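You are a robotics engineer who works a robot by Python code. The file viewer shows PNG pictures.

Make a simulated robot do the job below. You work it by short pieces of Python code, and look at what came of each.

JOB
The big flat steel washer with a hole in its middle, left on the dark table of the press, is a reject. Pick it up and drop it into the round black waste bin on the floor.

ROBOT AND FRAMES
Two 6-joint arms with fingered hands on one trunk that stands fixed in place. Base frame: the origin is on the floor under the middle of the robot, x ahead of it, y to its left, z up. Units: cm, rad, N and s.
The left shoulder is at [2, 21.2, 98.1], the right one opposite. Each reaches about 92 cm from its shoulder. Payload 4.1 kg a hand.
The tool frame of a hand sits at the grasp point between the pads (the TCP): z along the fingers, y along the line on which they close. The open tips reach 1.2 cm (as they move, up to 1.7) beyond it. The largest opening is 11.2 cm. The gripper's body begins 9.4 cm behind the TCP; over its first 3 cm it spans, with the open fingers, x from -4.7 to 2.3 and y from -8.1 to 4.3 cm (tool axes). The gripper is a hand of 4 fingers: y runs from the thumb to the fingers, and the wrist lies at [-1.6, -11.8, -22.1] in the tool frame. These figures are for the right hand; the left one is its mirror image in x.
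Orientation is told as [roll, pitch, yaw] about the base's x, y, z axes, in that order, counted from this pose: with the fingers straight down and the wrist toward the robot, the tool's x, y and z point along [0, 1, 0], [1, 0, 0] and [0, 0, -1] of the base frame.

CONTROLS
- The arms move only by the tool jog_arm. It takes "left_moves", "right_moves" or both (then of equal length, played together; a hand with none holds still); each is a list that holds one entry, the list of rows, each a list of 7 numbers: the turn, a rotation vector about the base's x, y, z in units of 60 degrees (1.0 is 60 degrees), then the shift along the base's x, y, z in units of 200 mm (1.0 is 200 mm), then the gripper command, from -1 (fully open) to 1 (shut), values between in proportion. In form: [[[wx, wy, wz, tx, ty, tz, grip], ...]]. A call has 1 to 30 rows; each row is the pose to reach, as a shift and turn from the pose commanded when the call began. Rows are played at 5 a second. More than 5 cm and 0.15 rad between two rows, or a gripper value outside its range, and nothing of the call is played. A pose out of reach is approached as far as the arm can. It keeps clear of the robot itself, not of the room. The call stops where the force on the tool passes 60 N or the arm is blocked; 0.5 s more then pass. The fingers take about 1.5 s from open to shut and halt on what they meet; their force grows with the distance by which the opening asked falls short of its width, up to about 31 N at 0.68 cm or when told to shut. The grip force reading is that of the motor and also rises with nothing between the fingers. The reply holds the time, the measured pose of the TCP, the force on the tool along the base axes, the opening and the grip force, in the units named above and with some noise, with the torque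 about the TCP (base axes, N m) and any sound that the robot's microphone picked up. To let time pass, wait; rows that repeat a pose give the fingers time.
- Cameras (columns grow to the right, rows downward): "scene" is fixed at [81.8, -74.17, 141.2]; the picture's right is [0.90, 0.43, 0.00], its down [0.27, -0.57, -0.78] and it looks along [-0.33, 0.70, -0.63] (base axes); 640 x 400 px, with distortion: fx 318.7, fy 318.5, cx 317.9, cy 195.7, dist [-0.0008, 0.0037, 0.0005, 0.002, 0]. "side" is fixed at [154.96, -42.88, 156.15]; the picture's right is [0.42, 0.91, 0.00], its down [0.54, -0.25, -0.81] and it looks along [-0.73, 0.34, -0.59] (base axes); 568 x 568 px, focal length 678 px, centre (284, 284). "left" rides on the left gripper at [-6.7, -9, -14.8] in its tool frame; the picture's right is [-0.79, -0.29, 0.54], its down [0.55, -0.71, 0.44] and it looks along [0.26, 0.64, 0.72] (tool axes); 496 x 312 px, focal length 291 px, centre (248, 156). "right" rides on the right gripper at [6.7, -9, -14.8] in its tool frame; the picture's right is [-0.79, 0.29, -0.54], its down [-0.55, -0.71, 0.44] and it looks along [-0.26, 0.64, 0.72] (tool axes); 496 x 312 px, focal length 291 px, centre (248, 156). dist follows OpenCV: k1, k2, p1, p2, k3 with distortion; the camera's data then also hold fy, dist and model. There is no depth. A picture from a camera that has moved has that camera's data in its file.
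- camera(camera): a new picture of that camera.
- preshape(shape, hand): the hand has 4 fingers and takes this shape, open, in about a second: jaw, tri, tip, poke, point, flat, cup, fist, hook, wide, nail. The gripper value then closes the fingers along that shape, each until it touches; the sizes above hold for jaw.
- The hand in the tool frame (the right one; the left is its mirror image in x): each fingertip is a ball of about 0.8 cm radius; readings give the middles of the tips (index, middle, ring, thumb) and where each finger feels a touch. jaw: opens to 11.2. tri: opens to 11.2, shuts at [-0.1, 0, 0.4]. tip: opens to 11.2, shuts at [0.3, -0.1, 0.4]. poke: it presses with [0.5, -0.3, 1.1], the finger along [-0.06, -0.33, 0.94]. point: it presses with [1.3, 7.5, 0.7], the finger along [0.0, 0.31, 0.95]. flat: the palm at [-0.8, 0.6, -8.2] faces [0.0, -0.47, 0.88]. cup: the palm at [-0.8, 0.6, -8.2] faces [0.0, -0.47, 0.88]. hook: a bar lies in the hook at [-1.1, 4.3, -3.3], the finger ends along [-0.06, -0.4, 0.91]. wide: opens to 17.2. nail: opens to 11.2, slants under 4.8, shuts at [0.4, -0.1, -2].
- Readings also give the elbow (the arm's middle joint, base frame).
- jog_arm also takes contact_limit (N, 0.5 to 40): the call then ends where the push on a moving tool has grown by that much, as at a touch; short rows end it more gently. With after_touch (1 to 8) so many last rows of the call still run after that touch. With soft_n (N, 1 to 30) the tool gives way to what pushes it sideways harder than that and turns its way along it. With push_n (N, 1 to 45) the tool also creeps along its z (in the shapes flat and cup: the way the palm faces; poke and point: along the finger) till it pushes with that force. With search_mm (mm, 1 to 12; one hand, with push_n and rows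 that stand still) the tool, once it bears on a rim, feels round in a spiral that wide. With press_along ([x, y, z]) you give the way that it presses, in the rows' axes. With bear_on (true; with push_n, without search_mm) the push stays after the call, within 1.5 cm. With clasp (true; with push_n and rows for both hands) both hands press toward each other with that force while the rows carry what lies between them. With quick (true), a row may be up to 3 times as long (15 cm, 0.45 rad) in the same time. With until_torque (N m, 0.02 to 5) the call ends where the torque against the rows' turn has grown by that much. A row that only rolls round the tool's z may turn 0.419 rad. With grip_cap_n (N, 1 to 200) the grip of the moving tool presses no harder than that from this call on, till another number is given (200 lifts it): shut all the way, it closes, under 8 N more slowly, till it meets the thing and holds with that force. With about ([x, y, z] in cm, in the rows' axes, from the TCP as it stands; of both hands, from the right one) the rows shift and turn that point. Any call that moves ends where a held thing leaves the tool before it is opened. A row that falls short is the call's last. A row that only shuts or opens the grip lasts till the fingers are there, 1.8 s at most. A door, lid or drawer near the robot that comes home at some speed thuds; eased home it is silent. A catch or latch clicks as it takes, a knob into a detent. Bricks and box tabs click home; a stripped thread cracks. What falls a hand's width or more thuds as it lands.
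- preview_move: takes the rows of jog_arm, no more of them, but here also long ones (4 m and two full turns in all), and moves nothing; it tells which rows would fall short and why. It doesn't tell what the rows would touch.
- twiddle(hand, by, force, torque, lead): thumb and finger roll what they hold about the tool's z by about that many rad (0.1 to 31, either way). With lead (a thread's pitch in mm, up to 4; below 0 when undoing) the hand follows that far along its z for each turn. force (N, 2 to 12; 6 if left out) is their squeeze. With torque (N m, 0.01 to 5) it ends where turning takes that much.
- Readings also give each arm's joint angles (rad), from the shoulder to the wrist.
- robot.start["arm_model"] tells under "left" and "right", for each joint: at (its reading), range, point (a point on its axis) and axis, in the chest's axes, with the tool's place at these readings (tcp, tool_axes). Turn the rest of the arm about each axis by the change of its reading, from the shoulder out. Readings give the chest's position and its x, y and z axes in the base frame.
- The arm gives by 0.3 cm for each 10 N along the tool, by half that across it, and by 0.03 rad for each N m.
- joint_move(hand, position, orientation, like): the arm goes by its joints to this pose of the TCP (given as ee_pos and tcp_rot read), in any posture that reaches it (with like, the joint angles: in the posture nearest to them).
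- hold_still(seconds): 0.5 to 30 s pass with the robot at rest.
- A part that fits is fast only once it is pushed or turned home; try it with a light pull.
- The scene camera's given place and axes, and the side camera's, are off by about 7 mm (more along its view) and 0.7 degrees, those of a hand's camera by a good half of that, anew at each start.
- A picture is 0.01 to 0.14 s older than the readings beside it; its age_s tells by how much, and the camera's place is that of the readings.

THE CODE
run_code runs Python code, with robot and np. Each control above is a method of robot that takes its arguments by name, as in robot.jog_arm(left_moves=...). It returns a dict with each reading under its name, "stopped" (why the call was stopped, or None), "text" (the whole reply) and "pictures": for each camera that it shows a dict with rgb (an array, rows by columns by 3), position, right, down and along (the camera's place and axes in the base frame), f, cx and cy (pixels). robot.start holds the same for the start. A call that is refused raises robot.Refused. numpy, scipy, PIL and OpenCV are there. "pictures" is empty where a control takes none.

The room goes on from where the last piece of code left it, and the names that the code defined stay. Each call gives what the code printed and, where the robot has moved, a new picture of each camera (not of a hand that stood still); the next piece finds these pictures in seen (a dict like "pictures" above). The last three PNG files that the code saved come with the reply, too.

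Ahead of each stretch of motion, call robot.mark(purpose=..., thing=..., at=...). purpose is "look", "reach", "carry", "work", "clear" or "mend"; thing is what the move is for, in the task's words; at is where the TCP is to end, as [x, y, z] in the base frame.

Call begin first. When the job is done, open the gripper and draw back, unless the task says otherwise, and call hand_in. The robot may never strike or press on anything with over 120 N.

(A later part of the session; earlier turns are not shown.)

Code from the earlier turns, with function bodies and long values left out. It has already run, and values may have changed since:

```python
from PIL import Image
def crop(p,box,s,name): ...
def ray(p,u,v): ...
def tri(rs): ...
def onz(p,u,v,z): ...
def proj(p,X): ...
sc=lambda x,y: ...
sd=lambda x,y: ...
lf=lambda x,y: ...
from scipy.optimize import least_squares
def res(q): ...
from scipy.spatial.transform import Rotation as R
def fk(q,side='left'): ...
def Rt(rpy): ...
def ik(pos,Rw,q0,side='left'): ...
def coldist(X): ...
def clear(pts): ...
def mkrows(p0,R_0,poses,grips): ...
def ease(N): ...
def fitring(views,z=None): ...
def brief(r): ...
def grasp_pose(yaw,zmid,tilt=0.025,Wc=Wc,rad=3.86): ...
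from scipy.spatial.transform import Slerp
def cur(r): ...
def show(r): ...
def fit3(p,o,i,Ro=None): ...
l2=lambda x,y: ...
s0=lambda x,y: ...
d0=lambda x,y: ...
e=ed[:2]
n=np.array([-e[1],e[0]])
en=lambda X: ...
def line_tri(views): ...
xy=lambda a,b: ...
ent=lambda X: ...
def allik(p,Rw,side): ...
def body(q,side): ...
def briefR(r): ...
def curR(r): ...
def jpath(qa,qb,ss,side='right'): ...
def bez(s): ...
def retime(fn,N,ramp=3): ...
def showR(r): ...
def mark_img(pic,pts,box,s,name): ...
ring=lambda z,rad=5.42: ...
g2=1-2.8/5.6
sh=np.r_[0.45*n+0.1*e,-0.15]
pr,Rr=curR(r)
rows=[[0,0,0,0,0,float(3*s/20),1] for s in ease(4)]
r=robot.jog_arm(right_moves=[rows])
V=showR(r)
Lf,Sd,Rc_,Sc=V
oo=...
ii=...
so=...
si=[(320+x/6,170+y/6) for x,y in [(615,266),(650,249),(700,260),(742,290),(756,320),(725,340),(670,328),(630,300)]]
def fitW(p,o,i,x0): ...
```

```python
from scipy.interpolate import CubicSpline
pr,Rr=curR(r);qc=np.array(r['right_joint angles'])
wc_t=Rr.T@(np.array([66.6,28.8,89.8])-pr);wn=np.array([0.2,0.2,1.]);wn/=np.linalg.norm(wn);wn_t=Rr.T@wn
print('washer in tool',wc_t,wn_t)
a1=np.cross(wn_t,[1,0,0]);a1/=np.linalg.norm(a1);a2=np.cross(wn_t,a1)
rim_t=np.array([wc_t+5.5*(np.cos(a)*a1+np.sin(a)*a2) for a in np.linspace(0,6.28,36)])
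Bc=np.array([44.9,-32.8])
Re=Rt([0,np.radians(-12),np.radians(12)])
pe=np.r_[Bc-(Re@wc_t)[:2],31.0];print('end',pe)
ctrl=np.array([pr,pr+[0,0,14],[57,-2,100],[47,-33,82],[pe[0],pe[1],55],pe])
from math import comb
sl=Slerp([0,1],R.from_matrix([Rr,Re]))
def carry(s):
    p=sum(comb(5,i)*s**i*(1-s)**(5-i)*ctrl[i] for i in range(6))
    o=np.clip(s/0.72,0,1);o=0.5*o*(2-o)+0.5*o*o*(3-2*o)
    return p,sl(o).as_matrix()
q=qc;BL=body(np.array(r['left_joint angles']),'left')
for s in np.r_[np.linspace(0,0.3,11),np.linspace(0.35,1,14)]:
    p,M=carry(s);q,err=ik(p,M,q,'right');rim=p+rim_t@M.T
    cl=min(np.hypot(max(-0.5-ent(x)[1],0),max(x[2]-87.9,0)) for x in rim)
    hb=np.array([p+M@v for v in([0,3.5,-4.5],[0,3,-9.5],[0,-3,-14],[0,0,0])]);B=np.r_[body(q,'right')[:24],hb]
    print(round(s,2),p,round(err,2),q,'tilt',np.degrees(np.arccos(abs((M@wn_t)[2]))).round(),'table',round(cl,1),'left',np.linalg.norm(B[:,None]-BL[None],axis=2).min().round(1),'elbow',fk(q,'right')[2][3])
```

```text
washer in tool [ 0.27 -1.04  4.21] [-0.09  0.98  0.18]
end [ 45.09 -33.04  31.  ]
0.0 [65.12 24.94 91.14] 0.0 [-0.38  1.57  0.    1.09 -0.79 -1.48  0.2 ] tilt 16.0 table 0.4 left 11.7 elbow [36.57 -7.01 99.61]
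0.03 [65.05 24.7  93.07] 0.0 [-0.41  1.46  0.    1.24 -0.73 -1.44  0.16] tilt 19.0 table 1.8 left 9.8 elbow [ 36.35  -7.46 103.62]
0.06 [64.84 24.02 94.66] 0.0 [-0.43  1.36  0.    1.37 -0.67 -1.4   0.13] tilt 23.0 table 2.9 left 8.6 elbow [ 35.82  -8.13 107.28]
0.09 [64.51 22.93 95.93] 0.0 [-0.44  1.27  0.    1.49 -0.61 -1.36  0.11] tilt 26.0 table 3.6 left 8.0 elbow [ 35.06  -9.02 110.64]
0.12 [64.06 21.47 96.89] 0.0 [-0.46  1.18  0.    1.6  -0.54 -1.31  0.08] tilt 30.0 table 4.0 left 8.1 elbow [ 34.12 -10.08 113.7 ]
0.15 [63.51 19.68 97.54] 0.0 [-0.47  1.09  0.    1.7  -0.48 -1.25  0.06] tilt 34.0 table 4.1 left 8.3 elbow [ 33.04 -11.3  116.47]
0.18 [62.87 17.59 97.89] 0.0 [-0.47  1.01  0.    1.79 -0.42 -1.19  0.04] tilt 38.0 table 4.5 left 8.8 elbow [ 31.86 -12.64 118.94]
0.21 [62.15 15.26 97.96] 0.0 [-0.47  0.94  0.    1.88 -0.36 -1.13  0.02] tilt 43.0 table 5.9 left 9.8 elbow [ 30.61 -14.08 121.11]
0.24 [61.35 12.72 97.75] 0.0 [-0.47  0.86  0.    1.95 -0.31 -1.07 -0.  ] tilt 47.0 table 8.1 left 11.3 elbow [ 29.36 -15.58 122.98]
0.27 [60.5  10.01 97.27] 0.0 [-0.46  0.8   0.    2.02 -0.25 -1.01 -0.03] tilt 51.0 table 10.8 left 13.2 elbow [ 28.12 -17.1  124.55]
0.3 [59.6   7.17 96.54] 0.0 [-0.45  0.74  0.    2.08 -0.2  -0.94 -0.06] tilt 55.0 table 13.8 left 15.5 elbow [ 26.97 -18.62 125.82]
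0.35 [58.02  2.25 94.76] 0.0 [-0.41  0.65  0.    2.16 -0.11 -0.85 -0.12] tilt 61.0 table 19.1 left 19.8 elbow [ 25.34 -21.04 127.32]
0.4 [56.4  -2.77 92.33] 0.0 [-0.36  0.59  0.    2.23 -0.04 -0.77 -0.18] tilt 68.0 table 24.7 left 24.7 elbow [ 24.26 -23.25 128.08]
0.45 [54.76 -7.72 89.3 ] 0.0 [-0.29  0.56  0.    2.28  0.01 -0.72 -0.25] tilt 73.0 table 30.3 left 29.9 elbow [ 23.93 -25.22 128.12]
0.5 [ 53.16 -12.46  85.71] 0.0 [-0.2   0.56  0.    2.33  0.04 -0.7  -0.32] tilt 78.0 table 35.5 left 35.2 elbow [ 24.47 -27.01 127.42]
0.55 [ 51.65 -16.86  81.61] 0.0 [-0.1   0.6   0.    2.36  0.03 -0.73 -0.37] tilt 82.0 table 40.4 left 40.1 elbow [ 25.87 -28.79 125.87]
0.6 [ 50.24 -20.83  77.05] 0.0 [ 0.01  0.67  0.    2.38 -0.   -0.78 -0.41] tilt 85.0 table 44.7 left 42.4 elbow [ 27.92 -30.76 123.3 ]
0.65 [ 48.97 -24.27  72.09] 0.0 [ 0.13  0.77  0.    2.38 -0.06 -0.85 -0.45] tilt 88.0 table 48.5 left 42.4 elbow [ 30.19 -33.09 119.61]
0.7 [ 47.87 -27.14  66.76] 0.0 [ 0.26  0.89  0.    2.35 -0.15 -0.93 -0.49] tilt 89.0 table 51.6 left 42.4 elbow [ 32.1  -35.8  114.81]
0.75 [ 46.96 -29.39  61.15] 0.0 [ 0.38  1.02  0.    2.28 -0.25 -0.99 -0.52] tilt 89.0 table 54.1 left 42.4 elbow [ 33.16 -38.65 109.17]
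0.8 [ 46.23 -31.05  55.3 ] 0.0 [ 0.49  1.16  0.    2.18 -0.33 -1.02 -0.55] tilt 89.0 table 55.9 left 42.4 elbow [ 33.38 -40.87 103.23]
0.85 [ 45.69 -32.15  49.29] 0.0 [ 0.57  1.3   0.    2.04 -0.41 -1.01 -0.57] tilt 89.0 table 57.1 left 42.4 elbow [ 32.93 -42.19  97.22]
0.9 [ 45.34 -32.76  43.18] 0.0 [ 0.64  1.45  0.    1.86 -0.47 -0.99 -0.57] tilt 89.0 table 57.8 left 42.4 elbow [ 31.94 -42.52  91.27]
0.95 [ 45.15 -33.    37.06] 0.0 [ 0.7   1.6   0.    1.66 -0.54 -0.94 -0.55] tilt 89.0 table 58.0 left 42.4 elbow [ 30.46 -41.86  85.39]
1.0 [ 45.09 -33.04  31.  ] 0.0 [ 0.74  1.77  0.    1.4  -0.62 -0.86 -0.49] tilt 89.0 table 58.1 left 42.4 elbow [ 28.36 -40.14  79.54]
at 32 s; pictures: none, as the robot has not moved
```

```python
ss=retime(carry,30,ramp=5)
poses=[carry(s) for s in ss]
rows=mkrows(pr,Rr,poses,[1]*30)
pv=robot.preview_move(right_moves=[rows]);print(pv['text'])
if 'every row is in reach' in pv['text']:
    robot.mark(purpose="carry",thing="big flat steel washer",at=[float(x) for x in pe])
    r=robot.jog_arm(right_moves=[rows]);briefR(r)
    crop(robot.camera(camera='scene')['pictures']['scene'],(200,260,360,400),6,'a.png')
    crop(robot.camera(camera='side')['pictures']['side'],(30,340,230,568),5,'b.png')
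```

```text
length 22.38445295847736 peak 0.8812776755306048
every row is in reach
right fingertips at the last pose, as now bent (base frame): [[45.7, -32.3, 30.9], [45.9, -34.0, 31.0], [42.0, -36.4, 36.7], [44.5, -33.1, 30.8]]
time_s: 38.9
right_ee_pos: [45.13, -33.02, 31.11]
right_tcp_rot: [-0.001, -0.212, 0.215]
right_ft_force: [-0.8, -0.4, -0.6]
right_moment: [-0.05, 0.02, 0.0]
right_width: 0.0
right_grasp_force: 30.9
right_shape: tri
right_fingertips: [[0.65, 0.43, 0.33], [-1.12, 0.38, 0.35], [-2.79, -2.44, -6.34], [-0.04, -0.56, 0.3]]
right_touch: [[0.75, 0.12, 0.45], [-1.07, 0.02, 0.2], -, [0.1, -0.08, 0.37]]
right_joint angles: [0.744, 1.768, 0.0, 1.407, -0.627, -0.866, -0.497]
right_elbow: [28.14, -40.11, 79.31]
right joints allow a turn about the tool's z of: [2.967, -1.571]
stopped None
at 39 s; pictures: scene, right, side, a.png, b.png
```

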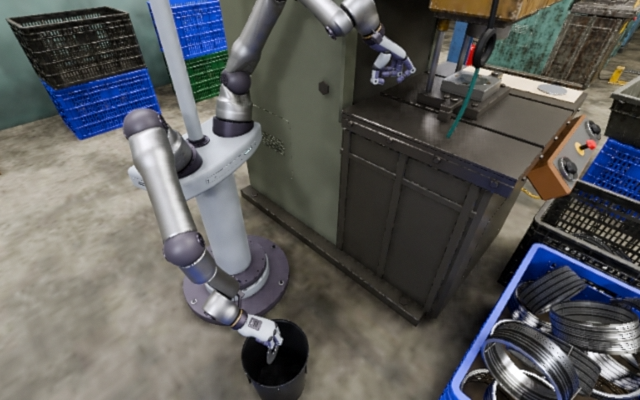

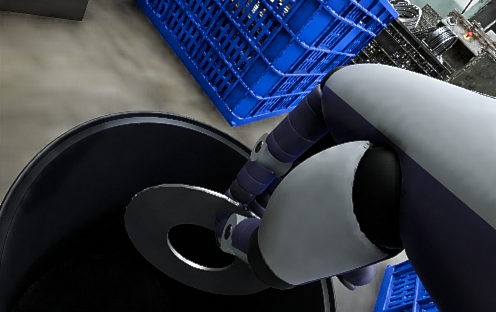

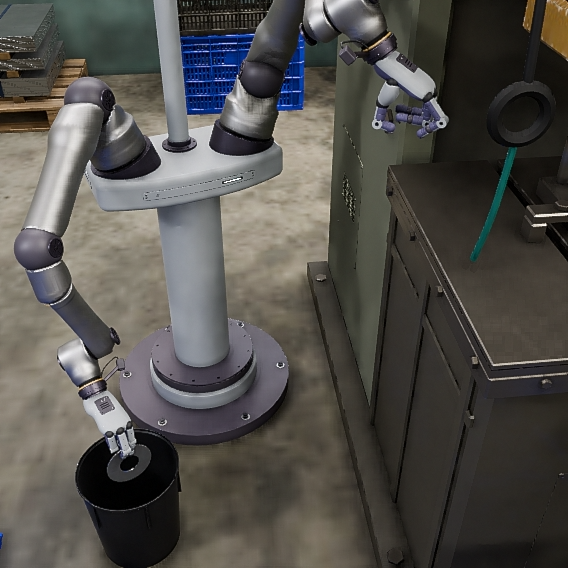

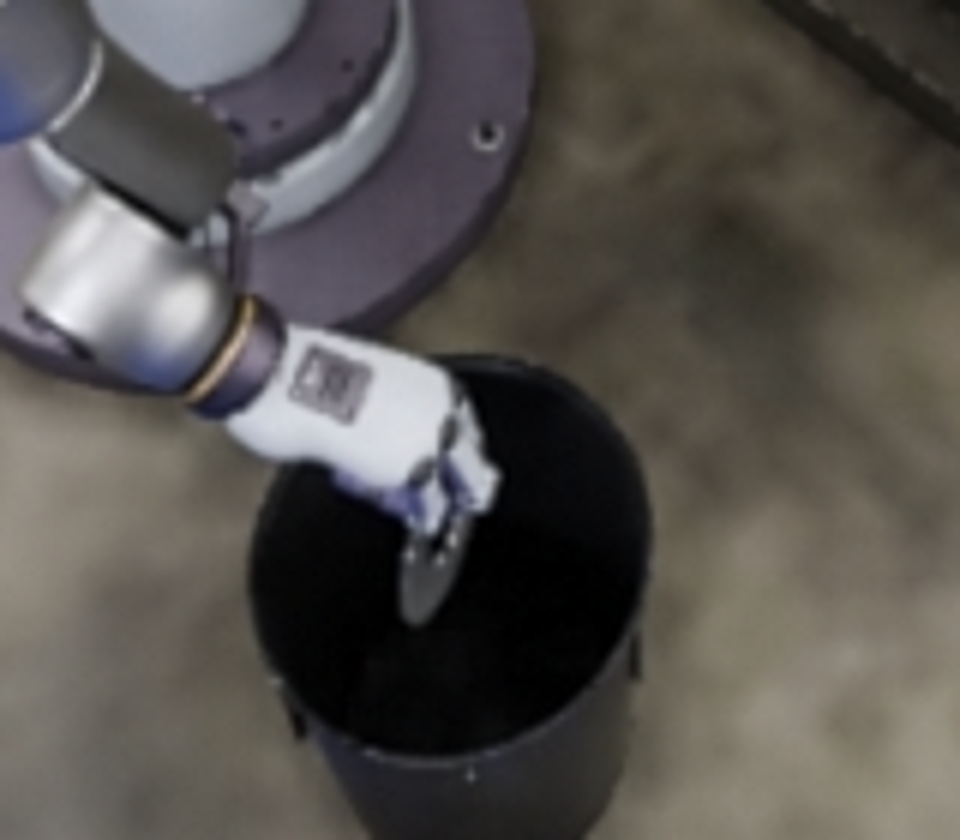

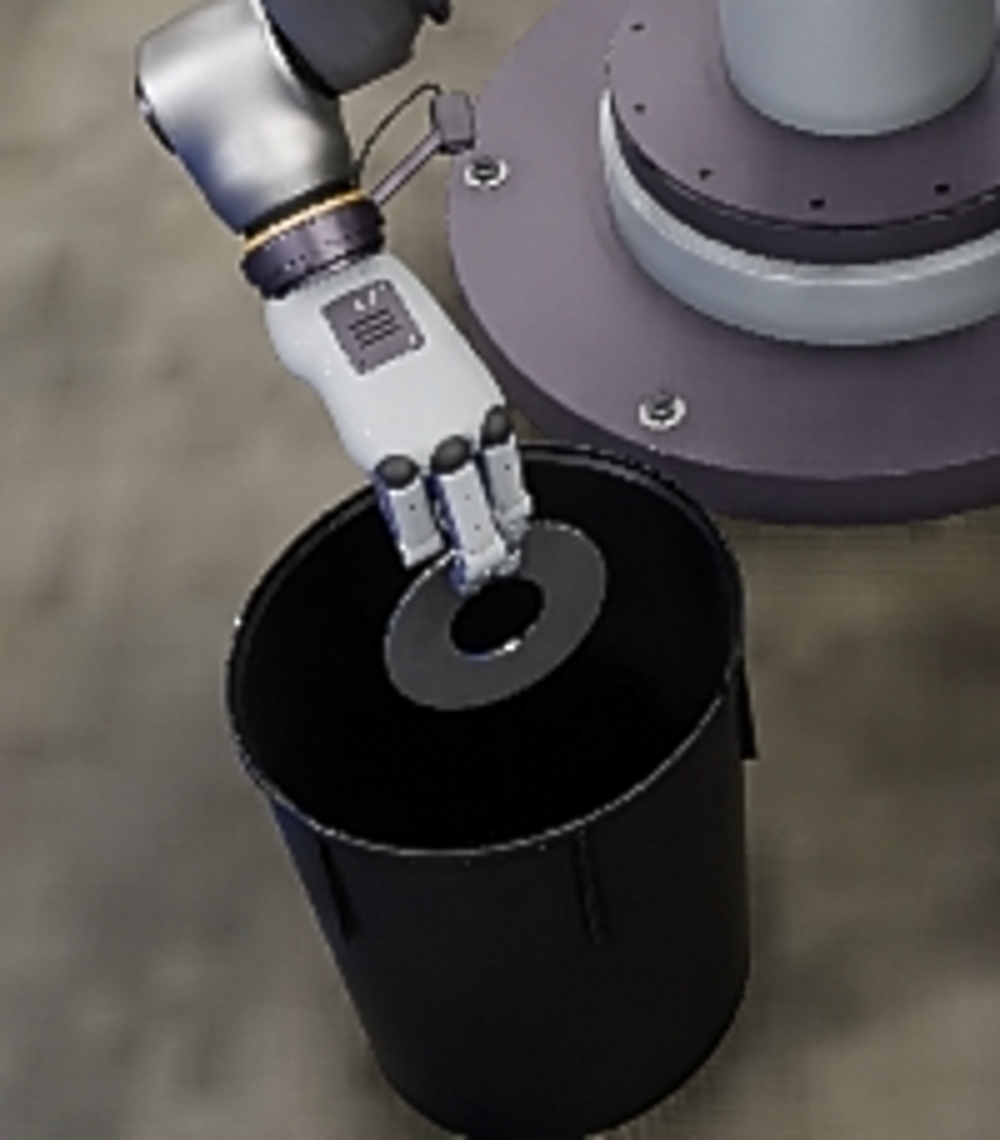

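```python
pr,Rr=curR(r)
robot.mark(purpose="clear",thing="big flat steel washer",at=[float(x) for x in pr+[0,0,22]])
rows=[[0,0,0,0,0,0,g] for g in (0.6,0.3,0.1,0.0)]
rows+=[[0,0,0,0,0,float(22*s/20),float(max(-1,-0.2*(i+1)))] for i,s in enumerate(ease(8))]
r=robot.jog_arm(right_moves=[rows]);print(r['text'])
def gam(pic,box,s,name,g=0.45):
    im=np.array(Image.fromarray(pic['rgb']).crop(box).resize(((box[2]-box[0])*s,(box[3]-box[1])*s),Image.BICUBIC)).astype(float)
    Image.fromarray((255*(im/255)**g).astype(np.uint8)).save(name)
F={k:robot.camera(camera=k)['pictures'][k] for k in('scene','side','right')}
gam(F['scene'],(220,300,340,400),7,'a.png');gam(F['side'],(50,400,220,568),5,'b.png');gam(F['right'],(0,100,300,312),4,'c.png')
```

```text
time_s: 43.8
left_ee_pos: [59.45, 25.3, 103.97]
left_tcp_rot: [-0.001, 0.005, 0.785]
left_ft_force: [-0.3, -0.4, 0.4]
left_moment: [0.03, 0.0, 0.01]
left_width: 4.28
left_grasp_force: 0.0
left_shape: nail
left_fingertips: [[-0.93, 2.9, -1.85], [1.17, -1.63, -3.42], [2.66, -2.18, -4.55], [-0.09, -2.87, -1.73]]
left_joint angles: [-0.319, 0.487, 0.0, 1.597, -1.056, 1.089, 1.562]
left_elbow: [21.68, 25.95, 129.48]
right_ee_pos: [45.4, -33.18, 53.16]
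right_tcp_rot: [-0.003, -0.213, 0.213]
right_ft_force: [-0.1, -0.1, 0.1]
right_moment: [0.01, 0.01, 0.05]
right_width: 10.68
right_grasp_force: 0.1
right_shape: tri
right_fingertips: [[1.18, 6.3, 0.38], [-1.1, 6.29, 0.39], [-2.66, -2.15, -4.6], [0.04, -6.41, 0.2]]
right_joint angles: [0.572, 1.194, 0.0, 2.136, -0.41, -1.011, -0.572]
right_elbow: [32.09, -43.24, 101.08]
right joints allow a turn about the tool's z of: [3.665, -1.745]
chest position: [0.09, -0.05, 98.14]
chest axes: [[1.0, 0.0, 0.0], [0.0, 1.0, 0.0], [0.0, 0.0, 1.0]]
heard: thud
at 44 s; pictures: scene, right, side, a.png, b.png, c.png
```

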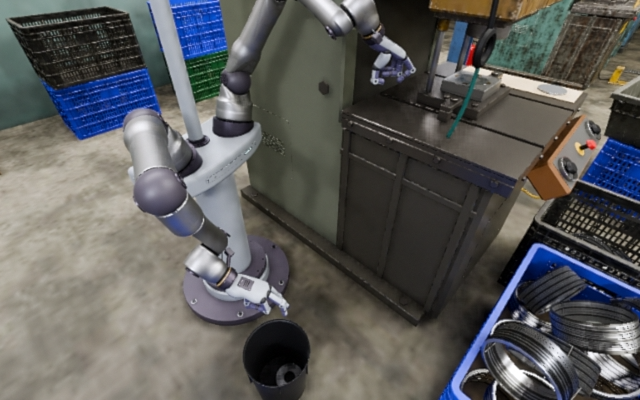

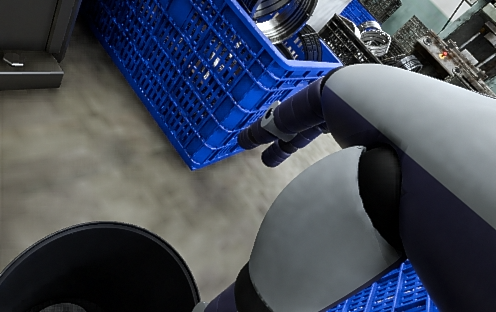

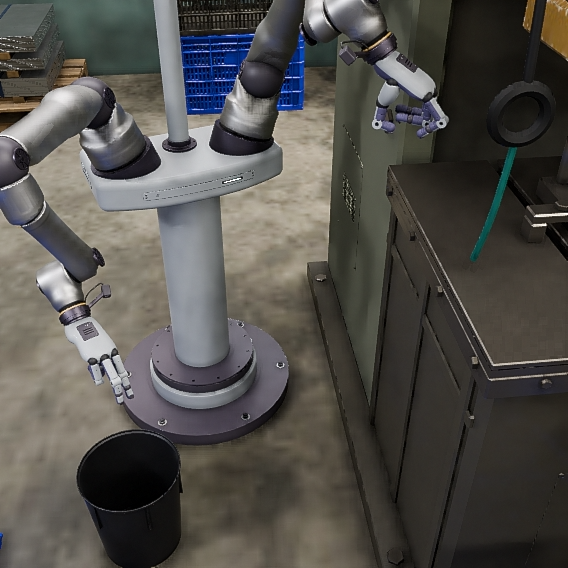

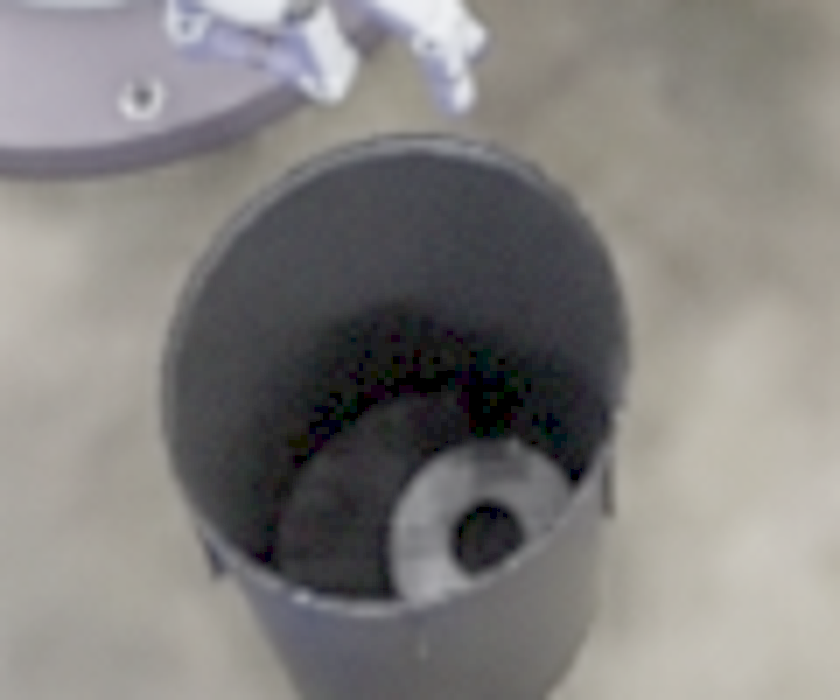

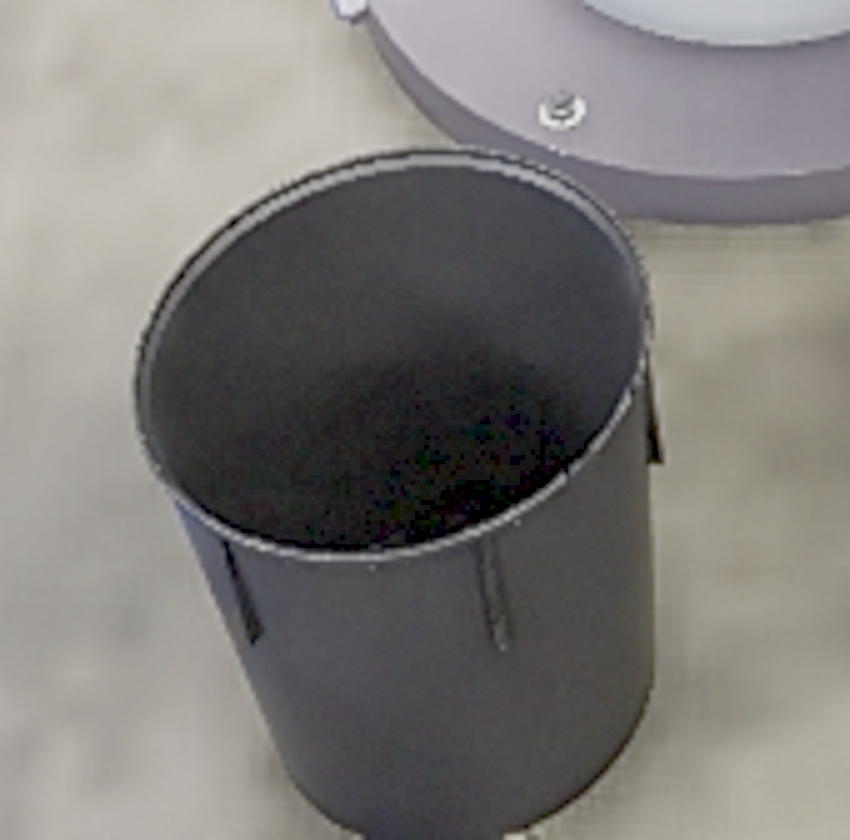

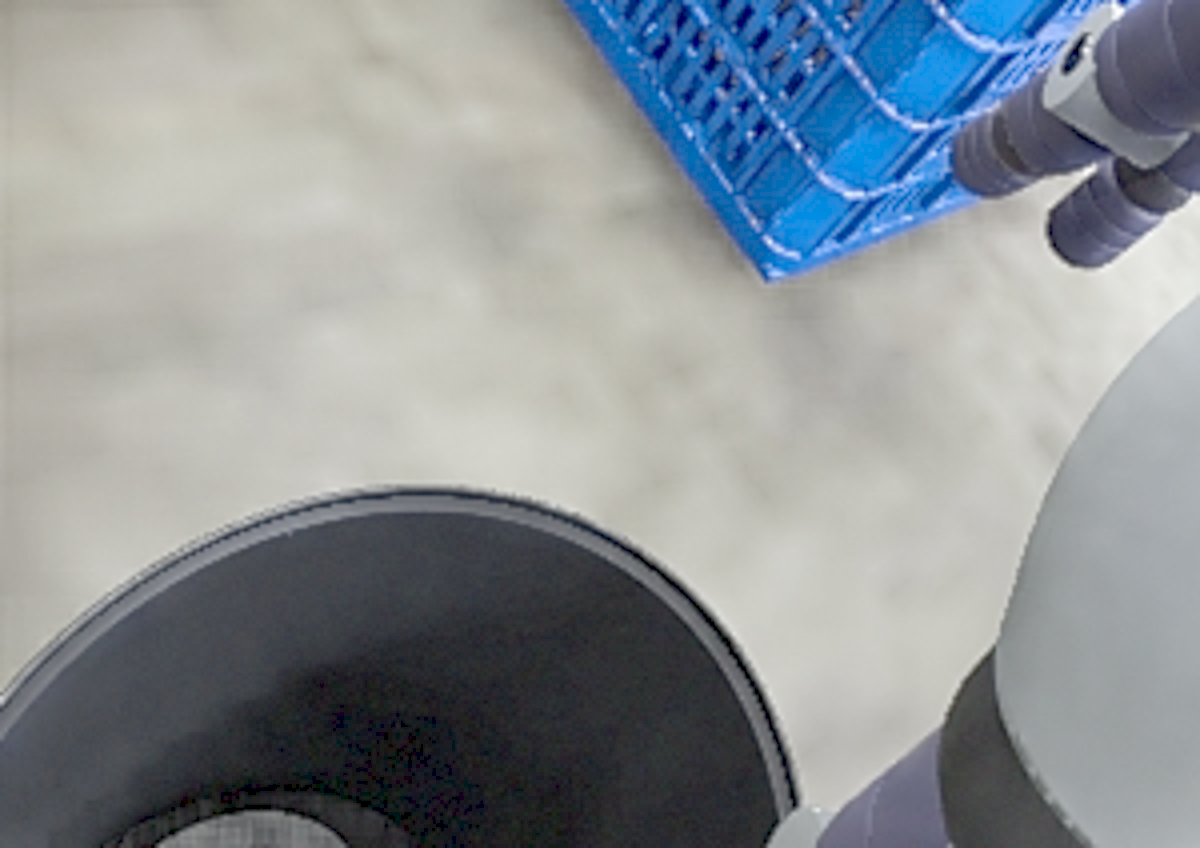

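Request:
hand_in()

```text
Handed in.
```

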